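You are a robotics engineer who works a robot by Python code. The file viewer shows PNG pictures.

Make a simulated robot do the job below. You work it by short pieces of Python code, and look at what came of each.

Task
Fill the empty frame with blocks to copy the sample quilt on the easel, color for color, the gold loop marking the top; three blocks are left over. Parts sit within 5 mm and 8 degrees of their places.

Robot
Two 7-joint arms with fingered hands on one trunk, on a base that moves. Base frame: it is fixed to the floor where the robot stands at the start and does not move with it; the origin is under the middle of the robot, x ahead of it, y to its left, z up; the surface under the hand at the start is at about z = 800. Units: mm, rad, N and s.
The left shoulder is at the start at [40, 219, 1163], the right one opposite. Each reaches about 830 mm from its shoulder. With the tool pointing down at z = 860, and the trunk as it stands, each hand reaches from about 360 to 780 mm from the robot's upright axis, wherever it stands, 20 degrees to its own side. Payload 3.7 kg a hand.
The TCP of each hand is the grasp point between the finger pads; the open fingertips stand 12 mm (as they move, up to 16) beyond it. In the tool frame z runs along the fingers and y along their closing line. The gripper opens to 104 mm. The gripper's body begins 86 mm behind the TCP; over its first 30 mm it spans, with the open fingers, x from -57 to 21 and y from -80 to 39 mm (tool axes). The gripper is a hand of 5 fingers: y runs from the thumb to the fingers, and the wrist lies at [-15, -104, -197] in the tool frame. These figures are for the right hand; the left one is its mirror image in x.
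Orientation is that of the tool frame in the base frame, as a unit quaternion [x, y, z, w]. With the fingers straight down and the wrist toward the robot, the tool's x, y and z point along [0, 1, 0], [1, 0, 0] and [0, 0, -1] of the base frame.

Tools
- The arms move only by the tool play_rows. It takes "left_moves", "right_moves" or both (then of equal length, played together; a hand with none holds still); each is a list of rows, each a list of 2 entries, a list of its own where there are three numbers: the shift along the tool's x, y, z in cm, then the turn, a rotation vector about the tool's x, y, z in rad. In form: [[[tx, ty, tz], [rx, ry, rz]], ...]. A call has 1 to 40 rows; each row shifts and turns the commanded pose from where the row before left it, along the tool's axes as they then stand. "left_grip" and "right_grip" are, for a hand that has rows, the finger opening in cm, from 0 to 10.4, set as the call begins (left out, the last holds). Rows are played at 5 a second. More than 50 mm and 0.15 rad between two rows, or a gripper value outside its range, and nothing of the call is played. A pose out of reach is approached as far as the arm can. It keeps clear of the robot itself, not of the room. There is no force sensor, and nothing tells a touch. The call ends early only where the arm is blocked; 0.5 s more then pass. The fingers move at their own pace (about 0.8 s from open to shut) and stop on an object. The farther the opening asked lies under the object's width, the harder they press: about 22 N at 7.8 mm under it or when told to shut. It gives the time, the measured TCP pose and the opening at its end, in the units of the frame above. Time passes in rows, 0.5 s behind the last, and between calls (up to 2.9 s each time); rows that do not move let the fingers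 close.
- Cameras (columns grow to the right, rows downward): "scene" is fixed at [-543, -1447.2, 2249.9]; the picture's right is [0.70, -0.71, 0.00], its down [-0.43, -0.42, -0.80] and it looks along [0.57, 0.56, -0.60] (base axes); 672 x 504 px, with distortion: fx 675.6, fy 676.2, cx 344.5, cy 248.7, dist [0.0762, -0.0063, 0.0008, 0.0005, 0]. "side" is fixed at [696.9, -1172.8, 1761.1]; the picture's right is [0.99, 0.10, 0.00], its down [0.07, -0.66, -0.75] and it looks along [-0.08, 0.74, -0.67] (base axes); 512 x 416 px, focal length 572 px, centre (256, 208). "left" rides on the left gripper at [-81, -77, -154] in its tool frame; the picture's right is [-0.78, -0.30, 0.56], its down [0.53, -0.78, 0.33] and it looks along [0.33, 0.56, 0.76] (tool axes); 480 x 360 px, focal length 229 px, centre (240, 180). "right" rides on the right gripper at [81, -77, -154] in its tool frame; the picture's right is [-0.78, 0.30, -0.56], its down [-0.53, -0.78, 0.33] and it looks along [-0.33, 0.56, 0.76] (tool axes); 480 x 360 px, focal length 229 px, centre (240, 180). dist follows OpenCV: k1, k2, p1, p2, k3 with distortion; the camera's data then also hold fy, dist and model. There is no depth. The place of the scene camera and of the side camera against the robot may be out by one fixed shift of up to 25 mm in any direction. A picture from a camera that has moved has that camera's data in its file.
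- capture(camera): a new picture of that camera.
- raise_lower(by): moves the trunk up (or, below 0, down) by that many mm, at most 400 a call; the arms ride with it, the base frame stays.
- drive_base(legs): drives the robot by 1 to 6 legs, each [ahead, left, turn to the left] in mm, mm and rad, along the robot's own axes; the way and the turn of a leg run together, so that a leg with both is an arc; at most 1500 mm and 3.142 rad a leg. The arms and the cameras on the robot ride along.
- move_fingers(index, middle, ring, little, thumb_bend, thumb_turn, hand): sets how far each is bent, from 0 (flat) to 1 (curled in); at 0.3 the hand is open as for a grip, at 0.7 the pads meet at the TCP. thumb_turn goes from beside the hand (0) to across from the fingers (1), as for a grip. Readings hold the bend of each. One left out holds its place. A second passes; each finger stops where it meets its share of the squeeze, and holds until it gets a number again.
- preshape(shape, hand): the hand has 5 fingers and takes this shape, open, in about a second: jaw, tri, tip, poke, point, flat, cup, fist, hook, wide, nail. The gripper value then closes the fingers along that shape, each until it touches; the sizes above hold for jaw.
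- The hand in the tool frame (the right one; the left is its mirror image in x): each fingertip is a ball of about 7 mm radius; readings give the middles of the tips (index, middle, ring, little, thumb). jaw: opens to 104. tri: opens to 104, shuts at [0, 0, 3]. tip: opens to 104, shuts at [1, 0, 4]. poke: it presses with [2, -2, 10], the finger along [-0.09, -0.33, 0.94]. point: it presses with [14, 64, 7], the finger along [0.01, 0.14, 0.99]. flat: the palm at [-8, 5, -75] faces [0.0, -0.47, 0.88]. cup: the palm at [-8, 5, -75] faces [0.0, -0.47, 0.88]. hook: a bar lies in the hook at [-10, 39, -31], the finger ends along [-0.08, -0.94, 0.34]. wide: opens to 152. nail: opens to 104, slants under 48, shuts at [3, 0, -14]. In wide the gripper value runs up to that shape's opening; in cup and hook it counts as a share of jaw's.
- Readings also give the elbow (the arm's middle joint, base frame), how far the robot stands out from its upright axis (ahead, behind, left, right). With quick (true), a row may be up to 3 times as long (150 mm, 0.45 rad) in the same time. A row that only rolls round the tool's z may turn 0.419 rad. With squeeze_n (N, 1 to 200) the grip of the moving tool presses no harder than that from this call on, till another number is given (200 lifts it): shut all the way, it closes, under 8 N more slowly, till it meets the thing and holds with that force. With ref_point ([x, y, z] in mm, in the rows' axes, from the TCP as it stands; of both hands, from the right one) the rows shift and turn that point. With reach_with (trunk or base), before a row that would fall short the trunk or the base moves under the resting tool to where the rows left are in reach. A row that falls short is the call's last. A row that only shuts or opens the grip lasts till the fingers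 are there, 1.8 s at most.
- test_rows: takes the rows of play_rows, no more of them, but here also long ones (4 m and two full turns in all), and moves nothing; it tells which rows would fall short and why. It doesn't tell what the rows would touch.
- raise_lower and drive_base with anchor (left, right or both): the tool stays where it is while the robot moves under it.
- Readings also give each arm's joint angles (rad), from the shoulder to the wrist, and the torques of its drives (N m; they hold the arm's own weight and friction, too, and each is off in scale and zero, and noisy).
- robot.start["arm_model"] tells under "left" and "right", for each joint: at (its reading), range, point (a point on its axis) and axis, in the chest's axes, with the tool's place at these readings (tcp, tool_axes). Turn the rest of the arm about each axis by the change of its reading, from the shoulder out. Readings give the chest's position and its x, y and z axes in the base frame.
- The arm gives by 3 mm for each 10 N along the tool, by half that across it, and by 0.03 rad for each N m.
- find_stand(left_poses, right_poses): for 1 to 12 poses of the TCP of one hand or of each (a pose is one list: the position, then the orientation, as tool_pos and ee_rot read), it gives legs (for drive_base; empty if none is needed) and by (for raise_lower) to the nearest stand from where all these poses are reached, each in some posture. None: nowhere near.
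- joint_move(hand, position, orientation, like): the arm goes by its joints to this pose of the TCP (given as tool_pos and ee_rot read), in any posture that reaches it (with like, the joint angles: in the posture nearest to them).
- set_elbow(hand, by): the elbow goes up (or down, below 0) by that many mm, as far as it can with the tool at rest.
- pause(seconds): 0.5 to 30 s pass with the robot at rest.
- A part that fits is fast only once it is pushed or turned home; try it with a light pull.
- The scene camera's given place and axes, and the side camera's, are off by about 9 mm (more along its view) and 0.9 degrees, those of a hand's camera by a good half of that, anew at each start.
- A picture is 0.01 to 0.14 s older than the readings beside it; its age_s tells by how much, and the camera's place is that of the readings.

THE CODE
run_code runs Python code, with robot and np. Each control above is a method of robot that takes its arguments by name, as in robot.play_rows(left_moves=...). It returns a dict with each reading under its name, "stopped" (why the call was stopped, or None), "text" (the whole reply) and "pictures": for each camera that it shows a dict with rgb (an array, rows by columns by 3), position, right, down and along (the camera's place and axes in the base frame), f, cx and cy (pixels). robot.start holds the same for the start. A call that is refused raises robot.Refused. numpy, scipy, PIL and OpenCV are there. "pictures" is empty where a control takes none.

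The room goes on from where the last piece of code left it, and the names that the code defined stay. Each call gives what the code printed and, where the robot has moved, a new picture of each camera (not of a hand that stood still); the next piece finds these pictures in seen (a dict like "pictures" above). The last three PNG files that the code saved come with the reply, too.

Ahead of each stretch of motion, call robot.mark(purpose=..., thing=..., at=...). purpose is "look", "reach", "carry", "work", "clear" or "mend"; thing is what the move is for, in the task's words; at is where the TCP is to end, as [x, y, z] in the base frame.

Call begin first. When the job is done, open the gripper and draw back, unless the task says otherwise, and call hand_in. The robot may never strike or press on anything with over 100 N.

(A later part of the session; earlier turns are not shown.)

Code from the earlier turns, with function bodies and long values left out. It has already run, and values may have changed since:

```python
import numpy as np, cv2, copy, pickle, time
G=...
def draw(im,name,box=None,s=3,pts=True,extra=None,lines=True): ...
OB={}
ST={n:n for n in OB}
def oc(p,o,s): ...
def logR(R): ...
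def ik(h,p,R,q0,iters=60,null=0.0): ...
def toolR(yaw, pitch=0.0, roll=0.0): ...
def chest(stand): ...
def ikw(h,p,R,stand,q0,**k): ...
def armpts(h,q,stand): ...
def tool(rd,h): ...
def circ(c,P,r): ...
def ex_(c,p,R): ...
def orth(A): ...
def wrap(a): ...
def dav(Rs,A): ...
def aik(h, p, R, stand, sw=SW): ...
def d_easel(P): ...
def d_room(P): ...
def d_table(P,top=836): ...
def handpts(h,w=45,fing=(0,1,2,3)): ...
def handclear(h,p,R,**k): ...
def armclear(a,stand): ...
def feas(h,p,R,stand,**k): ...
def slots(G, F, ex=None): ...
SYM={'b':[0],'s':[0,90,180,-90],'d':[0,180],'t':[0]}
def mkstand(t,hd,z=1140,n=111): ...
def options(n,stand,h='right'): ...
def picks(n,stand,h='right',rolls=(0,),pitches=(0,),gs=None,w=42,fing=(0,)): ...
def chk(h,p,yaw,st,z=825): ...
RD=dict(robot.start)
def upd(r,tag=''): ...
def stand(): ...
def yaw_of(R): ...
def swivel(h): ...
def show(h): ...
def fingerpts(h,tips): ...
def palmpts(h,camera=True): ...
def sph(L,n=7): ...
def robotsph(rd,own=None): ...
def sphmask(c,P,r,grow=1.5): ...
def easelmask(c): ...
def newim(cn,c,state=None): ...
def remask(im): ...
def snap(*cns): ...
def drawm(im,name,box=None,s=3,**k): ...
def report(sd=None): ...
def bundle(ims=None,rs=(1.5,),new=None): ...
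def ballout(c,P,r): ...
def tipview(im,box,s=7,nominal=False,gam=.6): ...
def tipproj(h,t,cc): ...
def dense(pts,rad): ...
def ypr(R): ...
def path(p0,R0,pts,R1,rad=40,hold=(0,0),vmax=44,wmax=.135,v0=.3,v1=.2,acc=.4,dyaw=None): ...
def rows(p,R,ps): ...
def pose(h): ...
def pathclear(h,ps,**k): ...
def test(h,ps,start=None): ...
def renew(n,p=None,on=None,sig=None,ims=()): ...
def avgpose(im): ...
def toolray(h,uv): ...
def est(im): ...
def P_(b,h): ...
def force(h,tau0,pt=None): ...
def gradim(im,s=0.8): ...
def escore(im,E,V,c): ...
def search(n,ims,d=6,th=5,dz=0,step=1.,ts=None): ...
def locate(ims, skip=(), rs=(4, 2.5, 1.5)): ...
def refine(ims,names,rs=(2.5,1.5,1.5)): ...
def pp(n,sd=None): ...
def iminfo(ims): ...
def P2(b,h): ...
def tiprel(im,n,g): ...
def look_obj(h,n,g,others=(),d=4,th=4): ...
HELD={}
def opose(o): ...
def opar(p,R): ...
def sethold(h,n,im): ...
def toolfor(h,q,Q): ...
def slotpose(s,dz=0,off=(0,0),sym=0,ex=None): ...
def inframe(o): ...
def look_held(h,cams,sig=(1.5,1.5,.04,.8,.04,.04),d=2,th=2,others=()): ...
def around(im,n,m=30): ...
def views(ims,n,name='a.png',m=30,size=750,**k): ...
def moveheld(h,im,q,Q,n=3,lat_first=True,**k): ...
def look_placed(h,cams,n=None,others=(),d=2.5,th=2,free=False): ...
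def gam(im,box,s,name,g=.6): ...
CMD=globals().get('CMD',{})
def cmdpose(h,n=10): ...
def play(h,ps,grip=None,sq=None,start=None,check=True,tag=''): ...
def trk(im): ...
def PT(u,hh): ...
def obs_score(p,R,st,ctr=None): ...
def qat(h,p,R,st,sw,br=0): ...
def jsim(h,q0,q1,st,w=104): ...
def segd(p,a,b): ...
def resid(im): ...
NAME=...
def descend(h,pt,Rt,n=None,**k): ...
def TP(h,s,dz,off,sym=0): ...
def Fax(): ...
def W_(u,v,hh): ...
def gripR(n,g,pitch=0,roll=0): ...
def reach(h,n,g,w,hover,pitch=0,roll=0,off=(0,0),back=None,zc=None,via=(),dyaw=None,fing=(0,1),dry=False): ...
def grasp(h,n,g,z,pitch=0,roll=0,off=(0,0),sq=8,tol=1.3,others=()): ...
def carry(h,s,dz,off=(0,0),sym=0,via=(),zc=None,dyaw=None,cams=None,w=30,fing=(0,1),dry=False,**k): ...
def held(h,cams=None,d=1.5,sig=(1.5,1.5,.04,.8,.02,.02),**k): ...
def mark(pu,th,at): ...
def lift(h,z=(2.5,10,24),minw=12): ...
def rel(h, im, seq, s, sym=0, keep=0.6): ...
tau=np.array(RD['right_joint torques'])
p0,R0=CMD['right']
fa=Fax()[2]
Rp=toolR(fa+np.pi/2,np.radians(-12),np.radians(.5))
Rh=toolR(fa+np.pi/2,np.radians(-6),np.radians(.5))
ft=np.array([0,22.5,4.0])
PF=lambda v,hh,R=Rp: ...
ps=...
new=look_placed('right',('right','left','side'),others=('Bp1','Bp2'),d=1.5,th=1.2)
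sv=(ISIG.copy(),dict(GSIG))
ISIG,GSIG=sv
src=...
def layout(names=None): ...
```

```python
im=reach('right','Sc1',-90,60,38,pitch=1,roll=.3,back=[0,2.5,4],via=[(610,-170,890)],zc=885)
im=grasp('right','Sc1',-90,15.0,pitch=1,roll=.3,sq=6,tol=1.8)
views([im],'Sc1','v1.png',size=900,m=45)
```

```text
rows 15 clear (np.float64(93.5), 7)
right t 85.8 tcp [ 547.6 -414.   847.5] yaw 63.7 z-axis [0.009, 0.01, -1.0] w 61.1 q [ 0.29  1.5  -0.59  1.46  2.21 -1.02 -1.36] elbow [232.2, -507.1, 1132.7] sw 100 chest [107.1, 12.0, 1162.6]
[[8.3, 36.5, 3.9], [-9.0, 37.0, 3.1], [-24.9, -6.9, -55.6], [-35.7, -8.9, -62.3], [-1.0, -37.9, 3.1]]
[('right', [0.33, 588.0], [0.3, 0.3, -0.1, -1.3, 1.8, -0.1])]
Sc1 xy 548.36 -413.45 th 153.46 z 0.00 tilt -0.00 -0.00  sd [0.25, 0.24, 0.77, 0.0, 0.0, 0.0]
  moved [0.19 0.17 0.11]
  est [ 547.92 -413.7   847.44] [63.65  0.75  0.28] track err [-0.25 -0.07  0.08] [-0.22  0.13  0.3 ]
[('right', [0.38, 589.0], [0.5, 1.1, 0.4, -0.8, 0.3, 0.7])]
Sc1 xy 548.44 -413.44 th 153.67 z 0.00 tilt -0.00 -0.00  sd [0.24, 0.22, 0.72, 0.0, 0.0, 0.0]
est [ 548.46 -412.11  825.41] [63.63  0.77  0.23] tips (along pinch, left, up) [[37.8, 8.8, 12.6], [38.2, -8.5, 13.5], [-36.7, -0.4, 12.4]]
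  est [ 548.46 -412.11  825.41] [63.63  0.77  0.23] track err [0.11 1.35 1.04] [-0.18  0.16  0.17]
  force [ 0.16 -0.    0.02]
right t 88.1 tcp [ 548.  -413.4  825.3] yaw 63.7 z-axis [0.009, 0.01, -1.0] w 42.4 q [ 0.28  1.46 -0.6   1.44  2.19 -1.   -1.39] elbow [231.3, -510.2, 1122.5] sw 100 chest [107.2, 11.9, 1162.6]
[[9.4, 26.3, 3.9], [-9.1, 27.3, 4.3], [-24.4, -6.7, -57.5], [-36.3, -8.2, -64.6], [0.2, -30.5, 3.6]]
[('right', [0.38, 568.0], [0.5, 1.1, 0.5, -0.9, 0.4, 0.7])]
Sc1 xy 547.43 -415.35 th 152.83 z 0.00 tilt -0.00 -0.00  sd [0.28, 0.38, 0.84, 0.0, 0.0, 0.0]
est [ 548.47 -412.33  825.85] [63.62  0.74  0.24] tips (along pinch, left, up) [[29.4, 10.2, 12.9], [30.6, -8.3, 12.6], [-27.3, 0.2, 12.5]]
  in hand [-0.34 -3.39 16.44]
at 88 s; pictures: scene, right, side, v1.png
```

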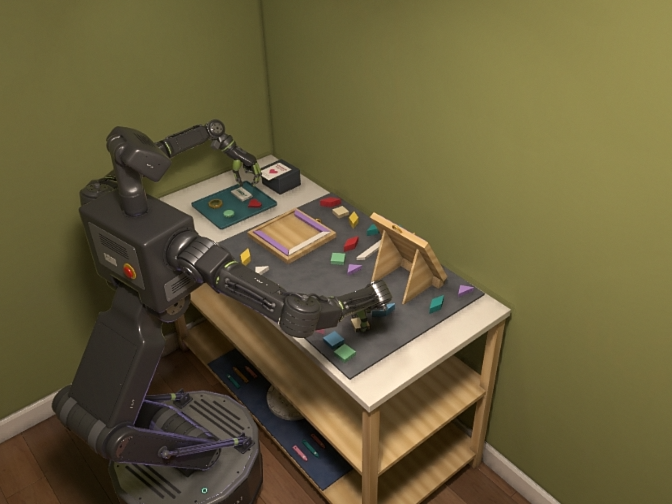

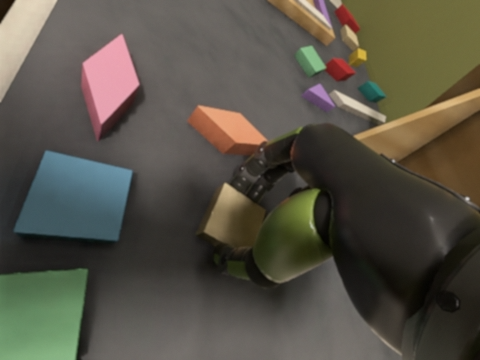

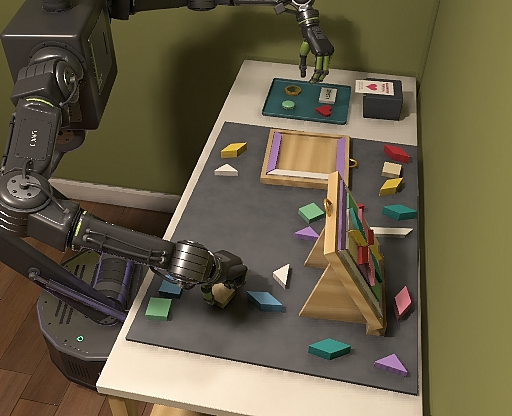

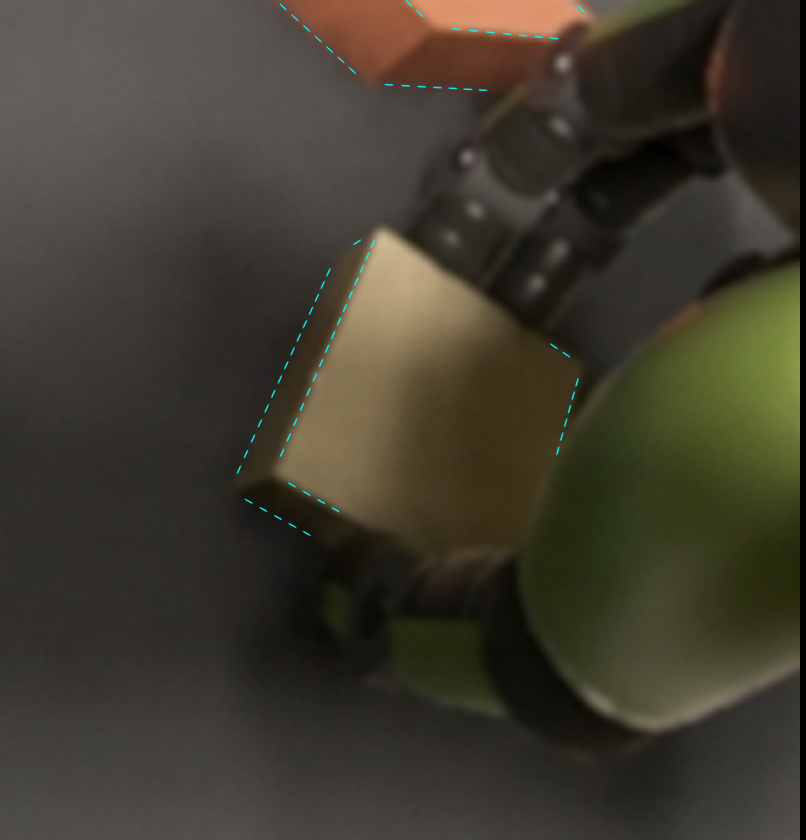

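```python
src=open('lib5.py').read()
src=src.replace("H,W=c['rgb'].shape[:2]; m=np.zeros((H,W),np.uint8); a=np.linspace(0,2*np.pi,16,endpoint=False)\n    for p,rr in zip(P,r+grow):","H,W=c['rgb'].shape[:2]; m=np.full((H,W),1e5,np.float32); a=np.linspace(0,2*np.pi,16,endpoint=False); o=np.argsort(-np.linalg.norm(P-c['position'],axis=1))\n    for p,rr in zip(P[o],r[o]+grow):")
src=src.replace("cv2.fillConvexPoly(m,cv2.convexHull(np.round(proj(c,c['position']+D*100)).astype(np.int32)),1)\n    return m>0","cv2.fillConvexPoly(m,cv2.convexHull(np.round(proj(c,c['position']+D*100)).astype(np.int32)),float(n))\n    return m")
src=src.replace("m=sphmask(c,*robotsph(im['rd'],im['cam']))|easelmask(c); m=ndi.binary_dilation(m,iterations=2)","dp=sphmask(c,*robotsph(im['rd'],im['cam']),grow=1.); dp[easelmask(c)]=0; dp=ndi.minimum_filter(dp,footprint=ndi.iterate_structure(ndi.generate_binary_structure(2,1),2)); im['dp']=dp; m=dp<1e4")
open('lib5.py','w').write(src); exec(src)
src=open('lib1.py').read().replace("ok&=~im['mask'][ii[:,1],ii[:,0]]","oc_=im['mask'][ii[:,1],ii[:,0]]\n                    if 'dp' in im and a<m and b<m and t in 'dstb': oc_=oc_&(im['dp'][ii[:,1],ii[:,0]]<np.linalg.norm(P-C,axis=1)+1)\n                    ok&=~oc_")
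sv=(ISIG.copy(),dict(GSIG)); open('lib1.py','w').write(src); exec(src); ISIG,GSIG=sv
remask(im); sd=refine([im],['Sc1']); pp('Sc1',sd); sethold('right','Sc1',im); print(HELD['right']['t']); views([im],'Sc1','v2.png',size=900,m=45)
def symfor(h,s,yaw):
    t=slots(G,OB[ST['F']]['p'])[s][0]
    return min(SYM[t],key=lambda x:abs(wrap(yaw_of(TP(h,s,0,(0,0),x)[1])-np.radians(yaw))))
sy=symfor('right','Sbr',88)
lift('right',minw=35)
new=carry('right','Sbr',17,off=(2.5,2.5),sym=sy,w=46)
```

```text
Sc1 xy 547.47 -415.27 th 152.79 z 0.00 tilt -0.00 -0.00  sd [0.25, 0.26, 0.76, 0.0, 0.0, 0.0]
[-0.34 -3.3  16.43]
width 41.0 [[8.7, 25.7, 3.7], [-9.4, 26.1, 4.4]] [0.2, -30.5, 3.6]
rows 15 clear (np.float64(94.4), 5) 115 to [654.43  33.36 857.96] [89.1   0.75  0.24]
right t 93.3 tcp [653.9  33.4 859.4] yaw 88.9 z-axis [0.006, 0.016, -1.0] w 41.0 q [ 1.03  0.36 -0.94  1.24  1.42 -1.28 -0.81] elbow [444.9, -267.1, 1017.1] sw 56 chest [108.5, 15.3, 1161.2]
[[8.7, 25.7, 3.7], [-9.4, 26.1, 4.4], [-24.6, -4.8, -65.1], [-37.3, -6.5, -69.4], [0.2, -30.5, 3.6]]
[('right', [0.28, 359.0], [0.1, 0.5, 0.7, 0.4, 1.7, -0.2]), ('left', [0.18, 533.0], [0.1, -0.0, 0.2, -0.9, -1.5, -0.8]), ('side', [0.14, 451.0], [0.0, 0.0, 0.0, 0.0, 0.0, 0.0])]
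Sc1 xy 655.03 32.54 th 177.93 z 843.51 tilt 0.27 -0.09  sd [0.33, 0.38, 0.64, 0.49, 0.77, 0.75]
  vs predicted [ 0.68  1.71 -0.09 -0.09  0.2  -0.07]
  est [654.    33.89 860.08] [88.85  0.81  0.26] track err [-0.43  0.52  2.12] [ 0.07 -0.02 -0.25]
  in hand [-0.99 -1.56 16.55]
  bottom [[-76.7, -74.3, 18.9], [-31.0, -74.6, 19.0], [-30.7, -28.9, 19.2], [-76.4, -28.6, 19.1]]
at 93 s; pictures: scene, right, side, v2.png, v1.png
```

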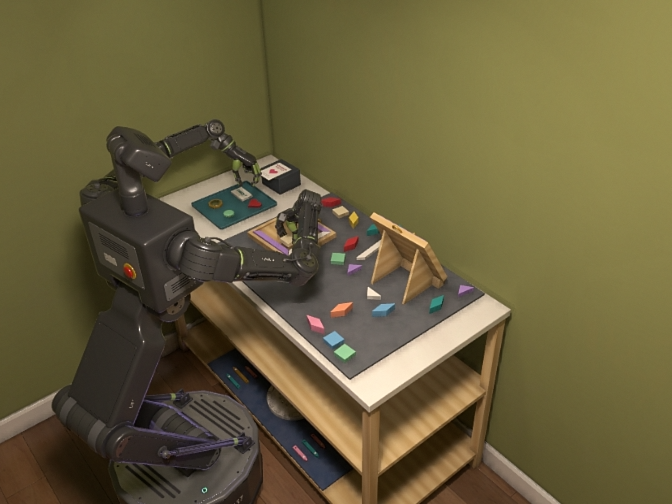

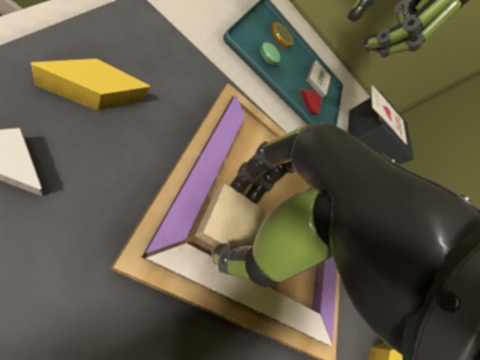

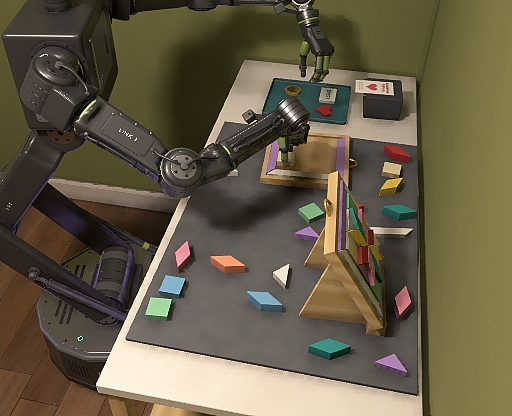

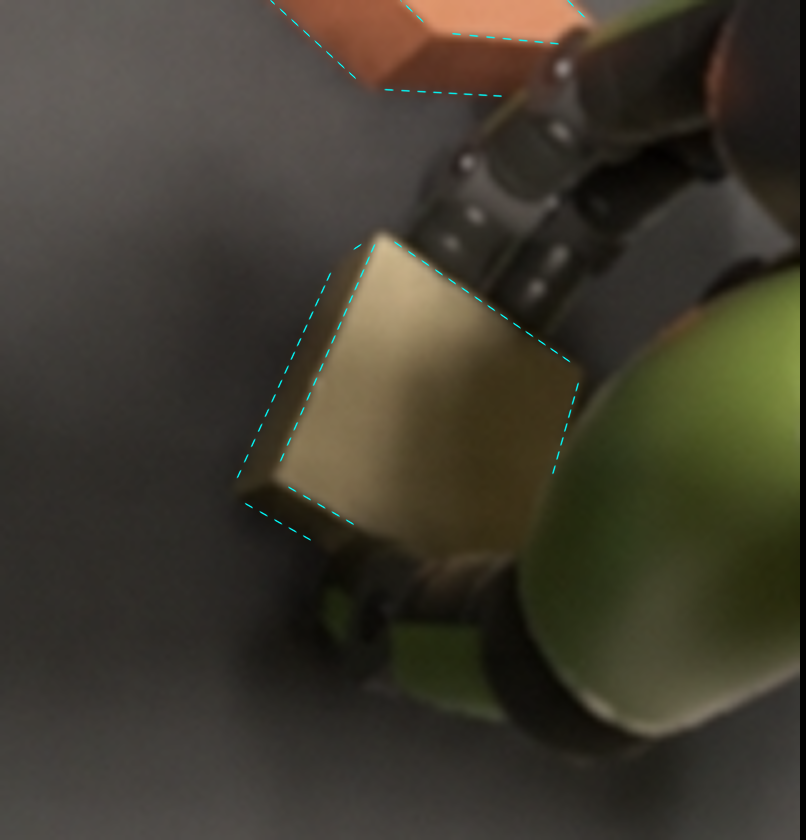

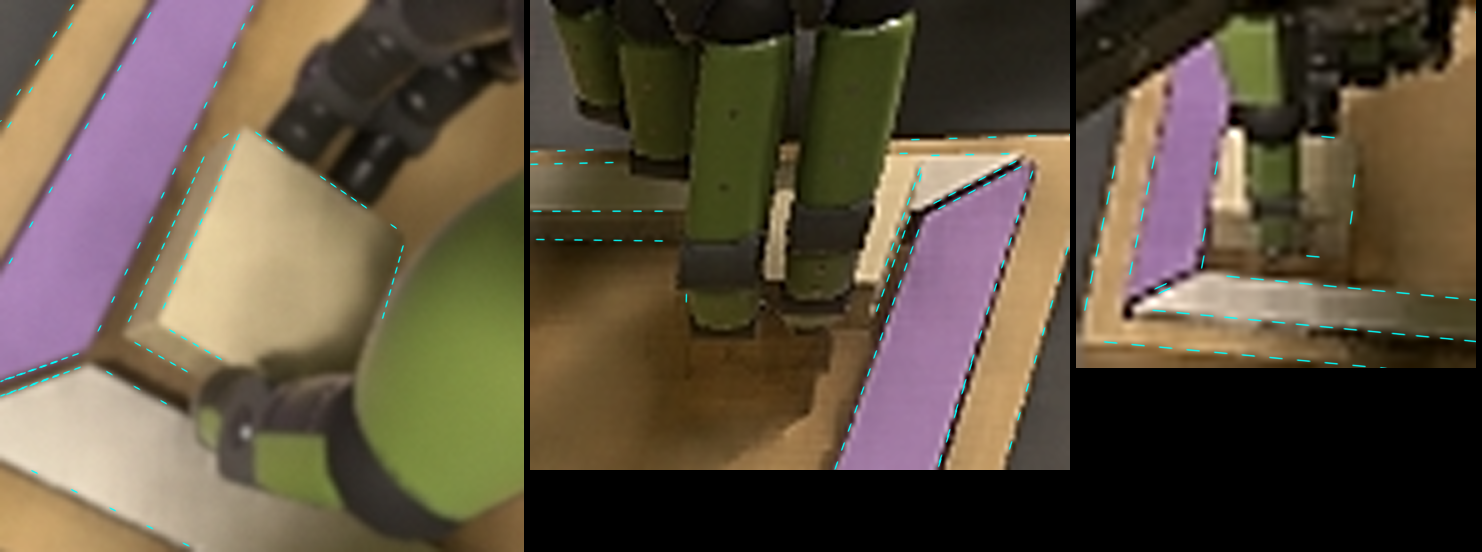

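```python
tau=np.array(RD['right_joint torques'])
ps=rel('right',new[0],[(15,(2.5,3)),(11.5,(2.5,2.5)),(9.3,(2.3,2.3)),(9,(1,1)),(9,(-.4,-.4)),(9,(-1.1,-1.1))],'Sbr',sy)
play('right',ps); show('right'); print(force('right',tau)[0],RD['right_fingertips'])
new=held('right')
```

```text
right t 94.5 tcp [651.3  27.9 849.3] yaw 89.4 z-axis [-0.002, 0.01, -1.0] w 41.0 q [ 1.01  0.37 -0.94  1.25  1.41 -1.27 -0.82] elbow [438.9, -269.9, 1009.7] sw 54 chest [108.6, 15.2, 1161.2]
[ 1.45  0.9  -0.45] [[8.7, 25.7, 3.7], [-9.4, 26.1, 4.4], [-24.6, -4.8, -65.1], [-37.3, -6.5, -69.4], [0.2, -30.5, 3.6]]
[('right', [0.44, 366.0], [-1.6, 1.3, -0.4, 0.2, 1.6, 0.7]), ('left', [0.22, 531.0], [0.8, 0.0, -0.1, -1.4, -0.9, -2.0]), ('side', [0.14, 443.0], [0.0, 0.0, 0.0, 0.0, 0.0, 0.0])]
Sc1 xy 651.05 27.63 th 178.39 z 832.84 tilt 0.47 0.40  sd [0.42, 0.42, 0.77, 0.52, 0.81, 0.88]
  vs predicted [ 0.3  -0.11 -0.03  0.46  0.52  0.24]
  est [649.72  29.2  848.85] [89.34  0.5   0.01] track err [-0.6   1.31  0.08] [ 0.03  0.15 -0.11]
  in hand [-1.35 -1.7  16.  ]
  bottom [[-80.3, -79.5, 8.3], [-34.7, -79.4, 8.0], [-34.7, -33.8, 8.4], [-80.4, -33.8, 8.7]]
at 95 s; pictures: scene, right, side, v1.png
```

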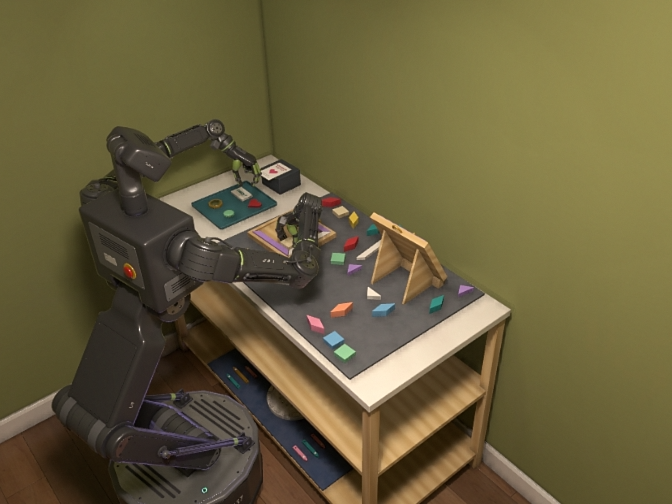

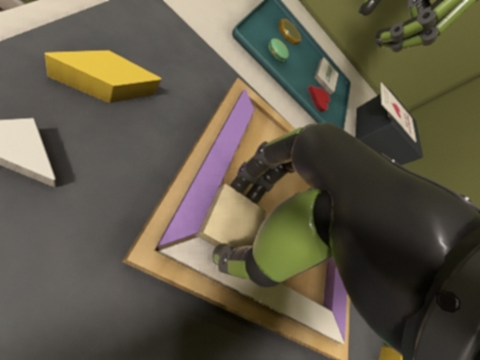

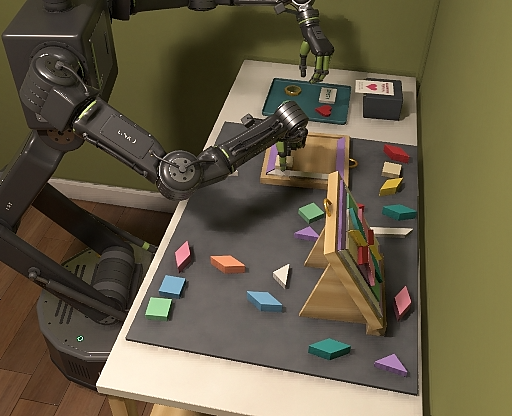

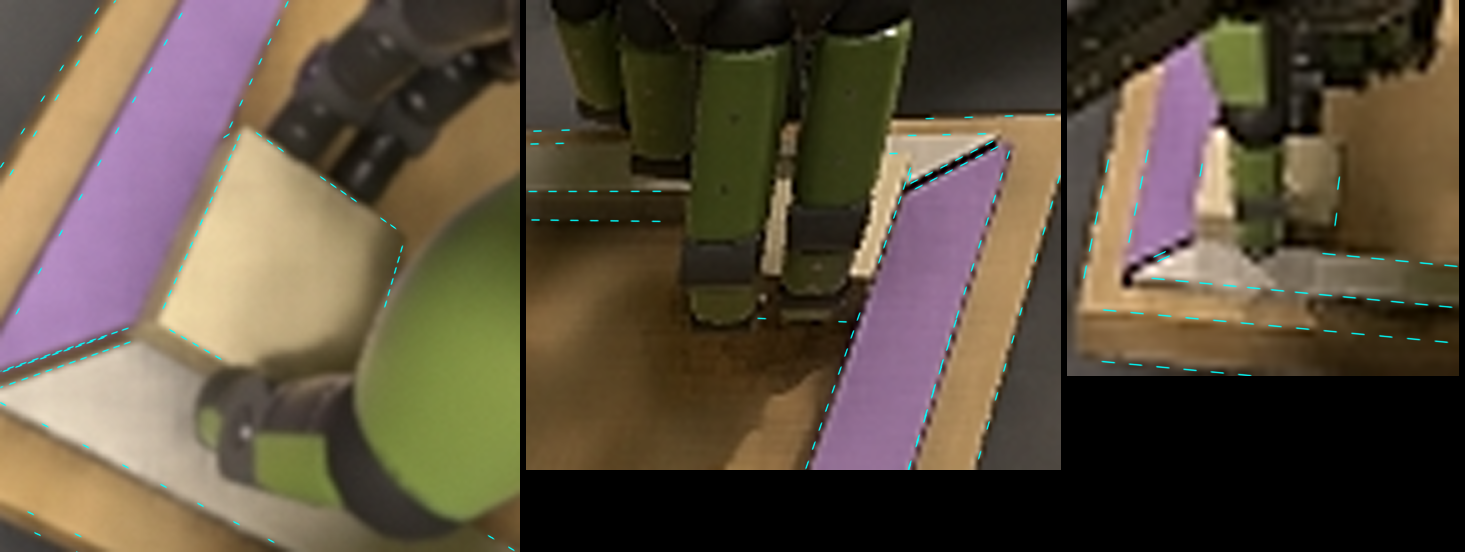

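```python
def release(h,w,others=(),z=(0,0,3,9),cams=('right','left','side'),d=2,**k):
    n=HELD[h]['n']; p0,R0=CMD[h]; mark('clear',NAME[n[:2]],p0+[0,0,z[-1]])
    play(h,[(p0+[0,0,x],R0) for x in z],grip=w); show(h)
    new=look_placed(h,cams,others=others,d=d,th=1.2 if n[0]=='B' else 4,**k); trk(new[0]); views(new,n,'v1.png',size=580); return new
def look_placed(h,cams,n=None,others=(),d=2.5,th=2,free=False):
    n=n or HELD[h]['n']; new=snap(*cams); p=OB[ST[n]]['p'].copy(); p[3:]=0
    k=renew(n,p,'frame',[30,30,.5,2,.05,.05] if free else None,new)
    for m in others: renew(m,ims=new,sig=[1.5,1.5,.01 if m[0]=='B' else .04,1e-3,1e-5,1e-5])
    locate(new,skip=(n,)+tuple(others)); search(n,new,d,th)
    sd=refine(new,[n]+list(others)); iminfo(new); pp(n,sd); layout([n]+list(others))
    HELD.pop(h,None); return new
new=release('right',54,others=('Bp1','Bw1'))
```

```text
right t 96.3 tcp [649.5  27.8 858.6] yaw 89.4 z-axis [-0.002, 0.01, -1.0] w 54.1 q [ 1.02  0.38 -0.94  1.26  1.42 -1.29 -0.81] elbow [439.5, -268.5, 1018.6] sw 56 chest [108.4, 15.3, 1161.2]
[('right', [0.33, 379.0], [-0.6, 1.0, -0.1, -0.3, 1.2, 1.2]), ('left', [0.19, 534.0], [0.1, 0.1, 0.3, -0.7, -1.6, -0.9]), ('side', [0.14, 447.0], [0.0, 0.0, 0.0, 0.0, 0.0, 0.0])]
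Sc1 xy 655.15 27.99 th 177.10 z -0.00 tilt -0.00 -0.00  sd [0.25, 0.26, 0.71, 0.0, 0.0, 0.0]
Sc1 [[-76.7, -78.5], [-31.1, -79.4], [-30.2, -33.8], [-75.8, -32.9]]
Bp1 [[-101.4, -98.9], [-79.7, -77.3], [-79.5, 79.7], [-101.1, 101.4]]
Bw1 [[101.0, -101.6], [79.4, -79.9], [-77.7, -79.5], [-99.4, -101.1]]
  est [648.94  28.82 858.45] [89.46  0.43 -0.21] track err [-1.38  0.93  0.68] [-0.04  0.36  0.02]
at 96 s; pictures: scene, right, side, v1.png
```

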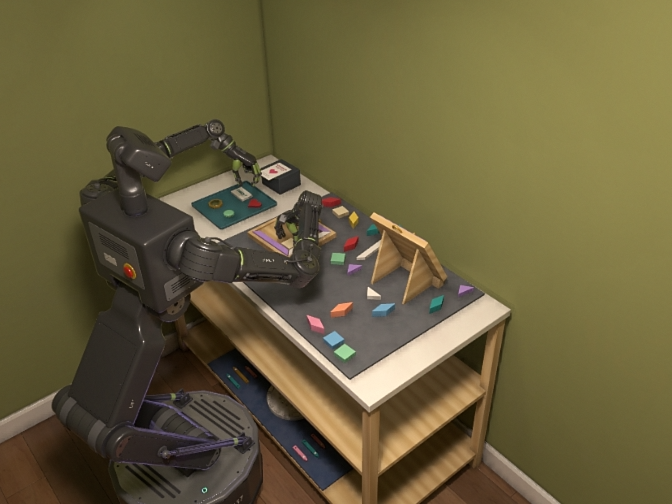

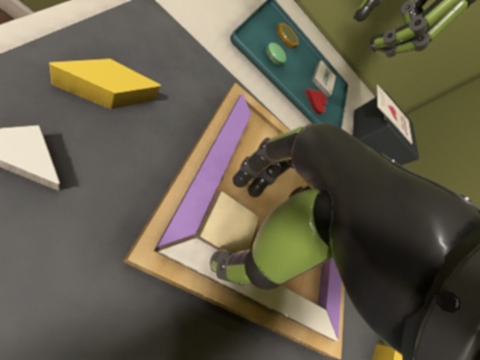

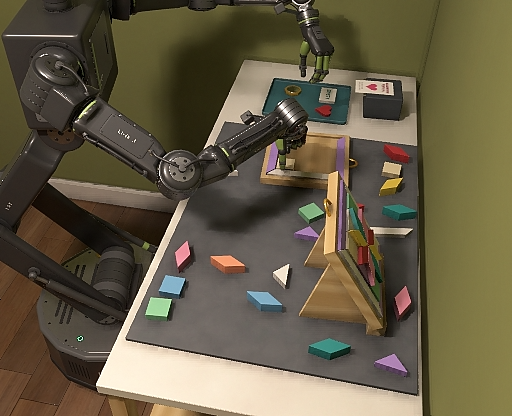

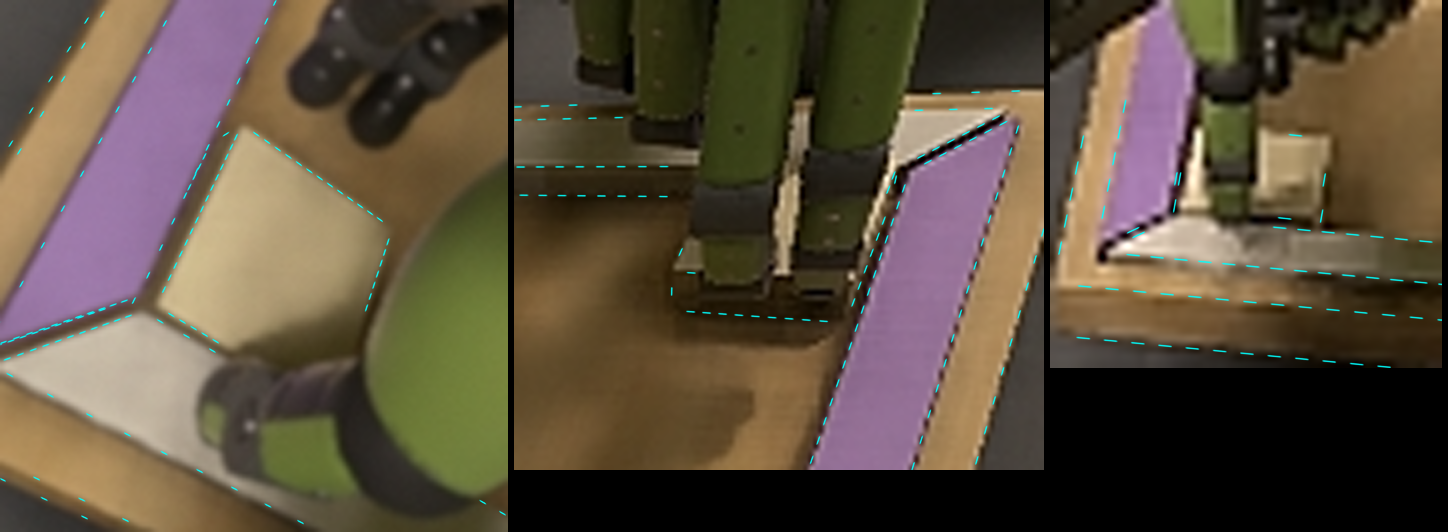

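```python
def poke(h,n,R,tip,a,b,hh=11.5,top=30,steps=3,thing=None,**k):
    # fingertip `tip` (tool frame) comes down at frame point a and pushes to b
    a=np.array(a,float);b=np.array(b,float); P=lambda x,z:W_(x[0],x[1],z)-R@tip
    p0,R0=CMD[h]; zt_=max(P(a,top)[2],p0[2])
    ps=path(p0,R0,[np.r_[p0[:2],zt_],np.r_[P(a,top)[:2],zt_],P(a,hh+.5)],R,rad=[4,6],hold=(0,10),vmax=22,v0=.4,v1=.2)
    ps+=[(P(a+(b-a)*t,hh),R) for t in ((.35,.7,.92,1) if steps==3 else np.linspace(0,1,steps+1)[1:])]
    mark('work',thing or NAME[n[:2]],ps[-1][0]); tau=np.array(RD[h+'_joint torques']); play(h,ps,**k); show(h); print('  force',force(h,tau,tip)[0])
Rp=toolR(fa+np.pi/2,np.radians(-7),0); tip=np.array([8.8,33.7,3.8])
poke('right','Sc1',Rp,tip,(-19.5,-56),(-28.2,-56))
OB[ST['Sc1']]['p'][:3]=[*W_(-56.9,-56.6,0)[:2],fa+np.pi]
new=look_placed('right',('right','left','side'),n='Sc1',others=('Bp1','Bw1'),d=2,th=2); trk(new[0]); views(new,'Sc1','v1.png',size=580)
```

```text
right t 98.6 tcp [688.1  -5.6 843.9] yaw 88.2 z-axis [-0.01, -0.122, -0.993] w 54.3 q [ 1.11  0.33 -1.    1.03  1.4  -1.34 -0.91] elbow [459.2, -253.7, 1040.4] sw 60 chest [109.7, 15.0, 1162.0]
  force [0.52 0.2  0.09]
[('right', [0.26, 339.0], [1.0, 1.0, 0.6, 0.4, 2.1, 0.5]), ('left', [0.2, 515.0], [0.1, -0.0, 0.2, -0.8, -1.8, -0.9]), ('side', [0.14, 440.0], [0.0, 0.0, 0.0, 0.0, 0.0, 0.0])]
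Sc1 xy 651.78 28.16 th 178.40 z 0.00 tilt 0.00 0.00  sd [0.33, 0.18, 0.63, 0.0, 0.0, 0.0]
Sc1 [[-79.6, -79.0], [-33.9, -78.9], [-34.0, -33.2], [-79.7, -33.3]]
Bp1 [[-100.9, -99.0], [-79.3, -77.3], [-79.4, 79.7], [-101.1, 101.4]]
Bw1 [[100.9, -101.4], [79.2, -79.7], [-77.8, -79.5], [-99.5, -101.1]]
  est [689.14  -4.65 844.52] [88.25 -6.97 -0.36] track err [0.95 1.21 0.65] [ 0.04  0.36 -0.03]
at 99 s; pictures: scene, right, side, v1.png
```

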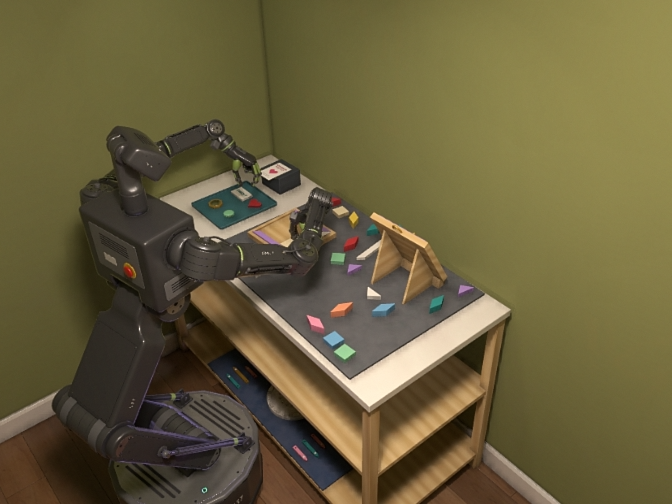

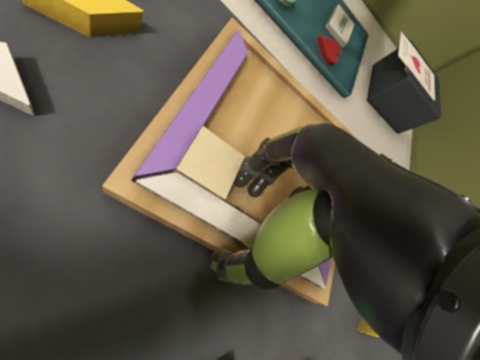

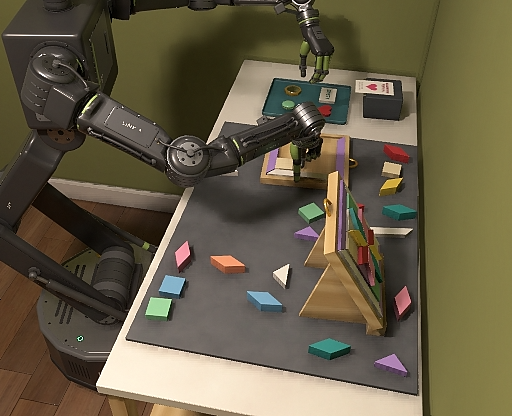

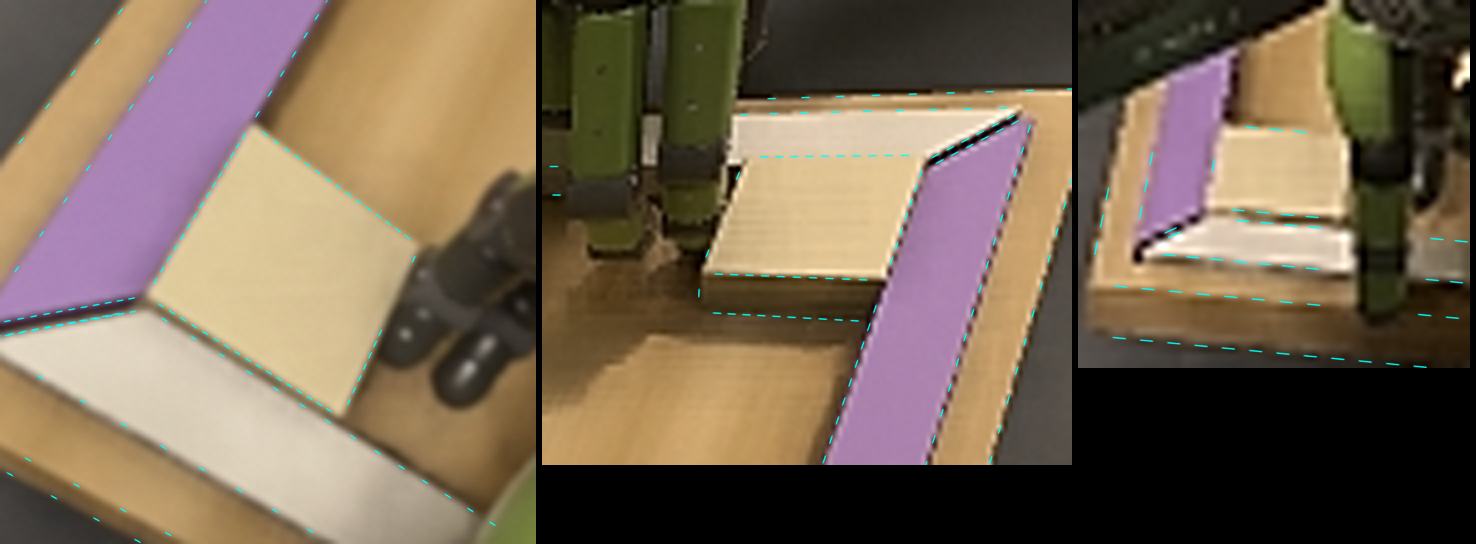

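```python
print(np.degrees(OB[ST['Sg1']]['p'][2]))
im=reach('right','Sg1',180,60,38,pitch=1,roll=.3,back=[2.5,0,4],via=[(560,-220,890)],zc=885)
im=grasp('right','Sg1',180,15.0,pitch=1,roll=.3,sq=6,tol=1.8)
sy=symfor('right','Str',-2)
lift('right',minw=35)
new=carry('right','Str',17,off=(-2.5,2.5),sym=sy,w=46,via=[(600,-200)])
```

```text
-179.9562632780658
rows 18 clear (np.float64(109.8), 3)
right t 103.0 tcp [ 425.7 -467.1  846.5] yaw 0.2 z-axis [0.016, -0.001, -1.0] w 60.3 q [ 0.84  2.06 -1.61  2.1   0.91 -0.18  0.72] elbow [105.6, -497.5, 1249.2] sw 130 chest [106.8, 13.8, 1160.5]
[[9.5, 37.2, 3.5], [-9.1, 37.0, 4.4], [-25.4, -6.7, -55.4], [-35.8, -7.9, -61.4], [0.0, -38.0, 3.7]]
[('right', [0.23, 426.0], [0.2, -0.5, 0.2, 0.7, 0.3, -0.9])]
Sg1 xy 427.10 -467.27 th -179.91 z -0.00 tilt -0.00 -0.00  sd [0.28, 0.29, 0.85, 0.0, 0.0, 0.0]
  moved [0.25 0.24 0.05]
  est [ 425.86 -467.58  846.71] [0.19 0.9  0.07] track err [-0.99 -0.07 -0.65] [0.23 0.1  0.14]
[('right', [0.25, 419.0], [0.3, -0.6, -0.1, 1.0, -0.4, -0.3])]
Sg1 xy 427.11 -467.33 th -179.98 z -0.00 tilt -0.00 -0.00  sd [0.25, 0.27, 0.72, 0.0, 0.0, 0.0]
est [ 426.93 -469.68  824.81] [0.15 0.84 0.12] tips (along pinch, left, up) [[37.1, 7.2, 12.5], [36.9, -11.4, 11.6], [-38.1, -2.4, 11.2]]
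  est [ 426.93 -469.68  824.81] [0.15 0.84 0.12] track err [-0.17 -2.41  0.44] [0.18 0.16 0.06]
  force [-2.37 -0.23  3.7 ]
right t 105.8 tcp [ 426.9 -468.2  825.2] yaw 0.2 z-axis [0.016, -0.001, -1.0] w 41.3 q [ 0.97  2.01 -1.74  2.06  0.81 -0.2   0.77] elbow [104.4, -504.9, 1222.8] sw 128 chest [106.8, 13.9, 1160.5]
[[8.4, 26.7, 4.3], [-9.1, 26.9, 3.9], [-25.4, -6.6, -60.3], [-36.4, -8.0, -65.9], [0.1, -29.9, 2.9]]
[('right', [0.26, 404.0], [0.2, -0.6, 0.0, 0.8, -0.3, -0.2])]
Sg1 xy 424.61 -467.46 th 179.42 z -0.00 tilt -0.00 -0.00  sd [0.32, 0.27, 0.83, 0.0, 0.0, 0.0]
est [ 427.11 -468.77  825.22] [0.14 0.85 0.15] tips (along pinch, left, up) [[29.2, 7.4, 11.9], [29.6, -10.1, 12.4], [-27.3, -1.6, 12.5]]
  in hand [ 1.35 -2.73 15.81]
width 40.7 [[8.4, 26.7, 4.3], [-9.1, 26.9, 3.9]] [0.1, -29.9, 2.9]
rows 18 clear (np.float64(99.1), 8) 121 to [764.96  25.67 857.34] [-1.01  0.85  0.15]
right t 111.6 tcp [764.   25.1 856.2] yaw -0.8 z-axis [0.02, -0.003, -1.0] w 40.7 q [ 1.26  0.24 -1.37  1.13  0.65 -1.2   1.11] elbow [474.9, -222.0, 1070.3] sw 76 chest [108.9, 16.0, 1162.1]
[[8.4, 26.7, 4.3], [-8.8, 26.0, 3.4], [-25.1, -3.7, -66.2], [-36.2, -5.5, -71.4], [0.1, -29.9, 2.9]]
[('right', [0.29, 397.0], [1.8, -0.1, -0.5, 0.5, 0.8, 1.9]), ('left', [0.2, 506.0], [0.1, -0.1, 0.1, -0.9, -1.7, -0.7]), ('side', [0.14, 461.0], [0.0, 0.0, 0.0, 0.0, 0.0, 0.0])]
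Sg1 xy 762.74 26.93 th 178.89 z 840.90 tilt 0.71 0.39  sd [0.36, 0.36, 0.7, 0.4, 0.58, 0.71]
  vs predicted [-0.59  0.53  0.41  1.04  0.75  0.51]
  est [765.78  25.03 855.72] [-0.8   0.97  0.18] track err [ 0.82 -0.64 -1.62] [-0.03 -0.12  0.21]
  in hand [ 1.9  -3.31 14.76]
  bottom [[31.5, -77.0, 16.3], [77.2, -76.5, 16.0], [76.7, -30.9, 16.5], [31.1, -31.4, 16.9]]
at 112 s; pictures: scene, right, side, v1.png
```

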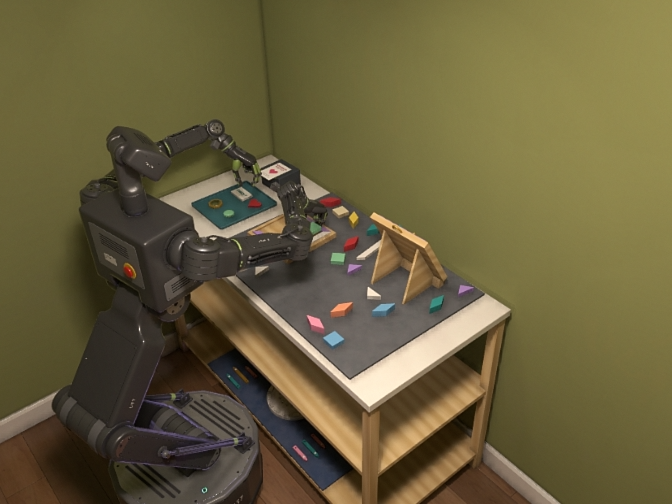

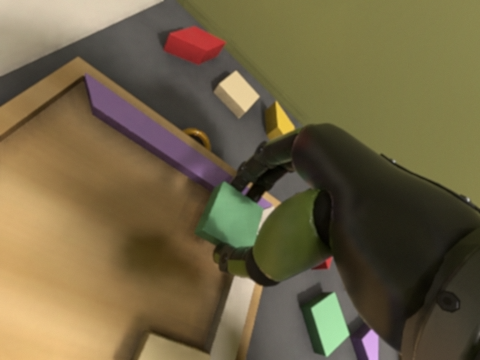

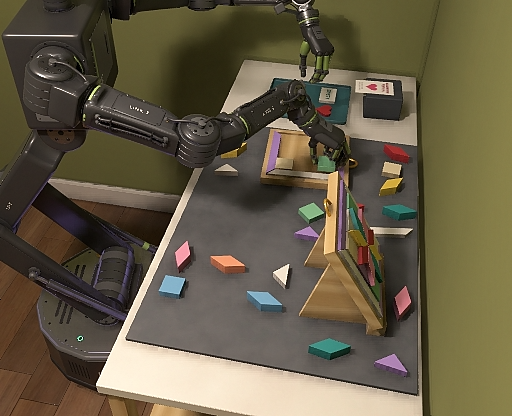

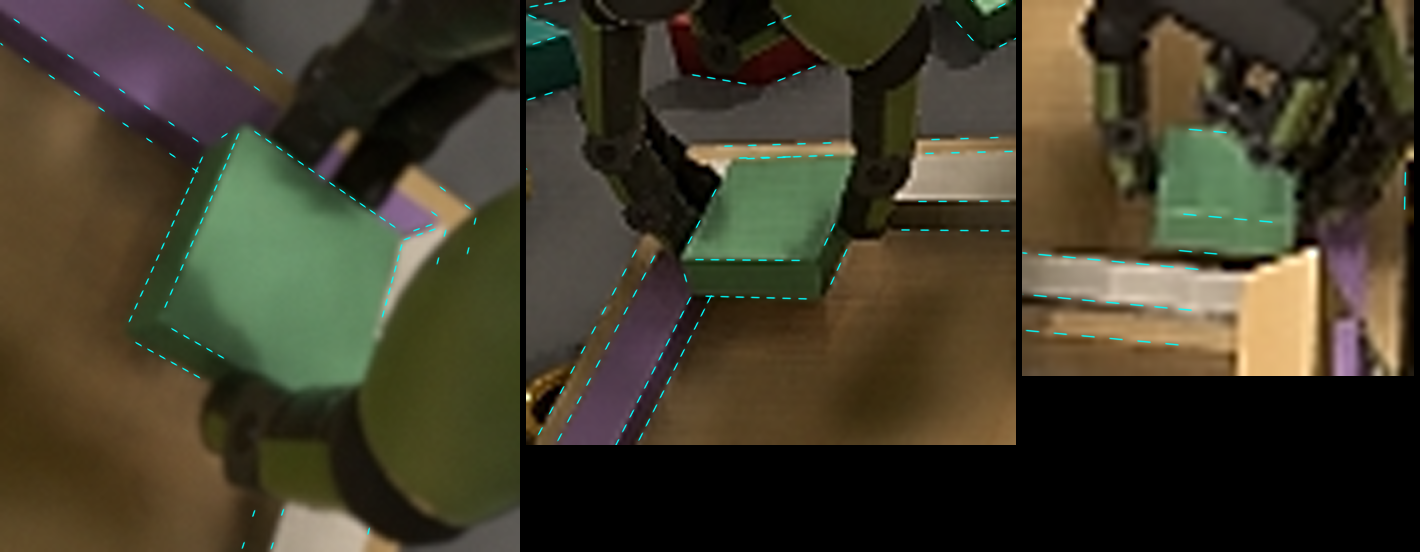

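```python
tau=np.array(RD['right_joint torques'])
ps=rel('right',new[0],[(13,(-2.3,2.3)),(9.5,(-2,2)),(7.6,(-1.3,1.3)),(7.3,(-.4,.4)),(7.3,(0,0))],'Str',sy)
play('right',ps); show('right'); print(force('right',tau)[0],RD['right_fingertips'])
new=held('right')
```

```text
right t 112.8 tcp [766.3  22.9 846.8] yaw -1.3 z-axis [0.017, -0.017, -1.0] w 40.4 q [ 1.25  0.23 -1.4   1.09  0.65 -1.18  1.12] elbow [472.8, -217.5, 1069.7] sw 78 chest [107.9, 15.5, 1163.8]
[-0.16 -0.15  0.19] [[9.8, 25.8, 4.3], [-8.8, 26.0, 3.4], [-25.1, -3.7, -66.2], [-36.2, -5.5, -71.4], [0.1, -29.9, 2.9]]
[('right', [0.28, 408.0], [1.1, 1.1, -0.1, 1.7, 0.7, 0.4]), ('left', [0.2, 489.0], [0.1, -0.1, -0.0, -0.9, -1.8, -0.6]), ('side', [0.14, 455.0], [0.0, 0.0, 0.0, 0.0, 0.0, 0.0])]
Sg1 xy 764.18 24.99 th 178.22 z 832.06 tilt 0.55 0.35  sd [0.36, 0.38, 0.67, 0.42, 0.6, 0.7]
  vs predicted [-0.2  -0.74 -0.21  0.26  0.6  -0.08]
  est [767.39  23.99 846.66] [-1.26  0.94  0.94] track err [ 0.05  0.89 -0.96] [-0.08  0.31  0.37]
  in hand [ 1.17 -3.47 14.52]
  bottom [[32.8, -78.7, 7.5], [78.4, -78.7, 7.2], [78.5, -33.1, 7.6], [32.8, -33.0, 7.9]]
at 113 s; pictures: scene, right, side, v1.png
```

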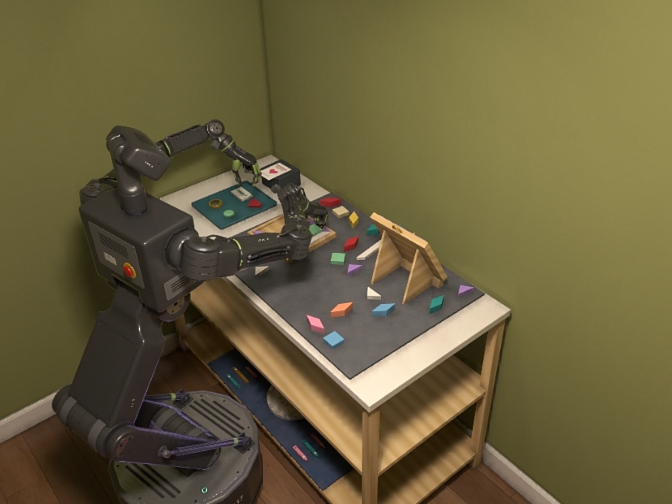

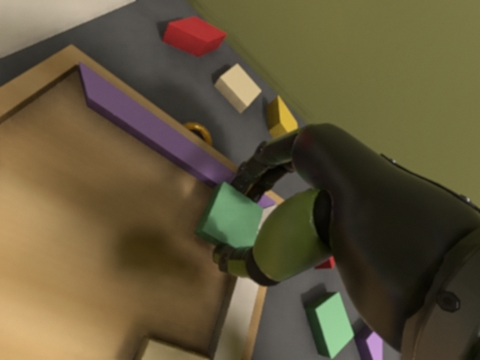

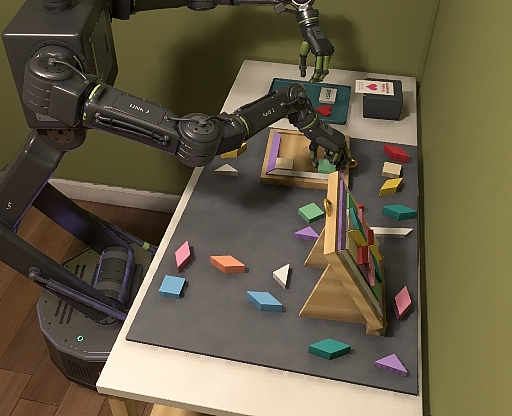

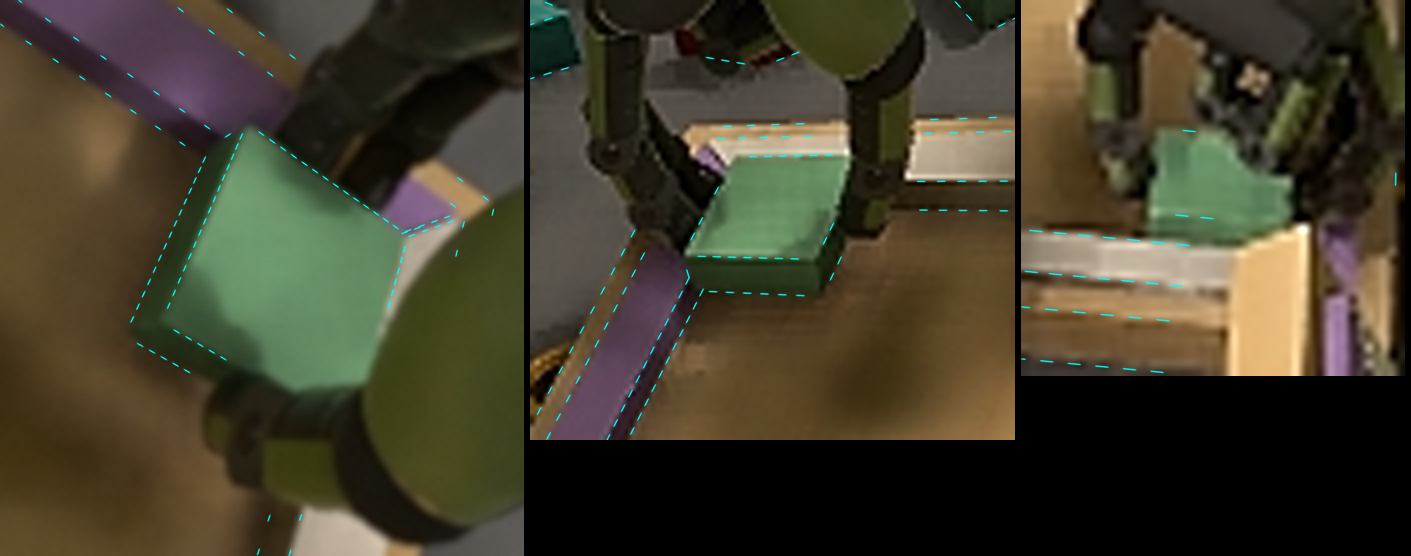

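```python
new=release('right',54,others=('Bp2','Bw1'))
```

```text
right t 114.6 tcp [767.5  22.  856.2] yaw -1.5 z-axis [0.017, -0.017, -1.0] w 54.6 q [ 1.26  0.23 -1.39  1.1   0.66 -1.2   1.11] elbow [472.8, -216.4, 1075.4] sw 78 chest [108.0, 15.4, 1163.8]
[('right', [0.29, 407.0], [0.6, 0.0, -0.6, 1.3, 0.8, 0.6]), ('left', [0.21, 507.0], [0.1, -0.0, 0.1, -0.7, -1.8, -0.7]), ('side', [0.14, 459.0], [0.0, 0.0, 0.0, 0.0, 0.0, 0.0])]
Sg1 xy 764.42 24.87 th 177.75 z 0.00 tilt 0.00 0.00  sd [0.25, 0.21, 0.71, 0.0, 0.0, 0.0]
Sg1 [[32.8, -78.6], [78.5, -79.0], [78.9, -33.4], [33.2, -32.9]]
Bp2 [[101.7, 100.0], [80.0, 78.4], [79.6, -78.6], [101.2, -100.3]]
Bw1 [[101.1, -101.4], [79.5, -79.7], [-77.6, -79.4], [-99.3, -101.0]]
  est [768.13  22.03 855.61] [-1.31  0.93  0.99] track err [ 0.79 -1.06 -1.01] [-0.13  0.33  0.31]
at 115 s; pictures: scene, right, side, v1.png
```

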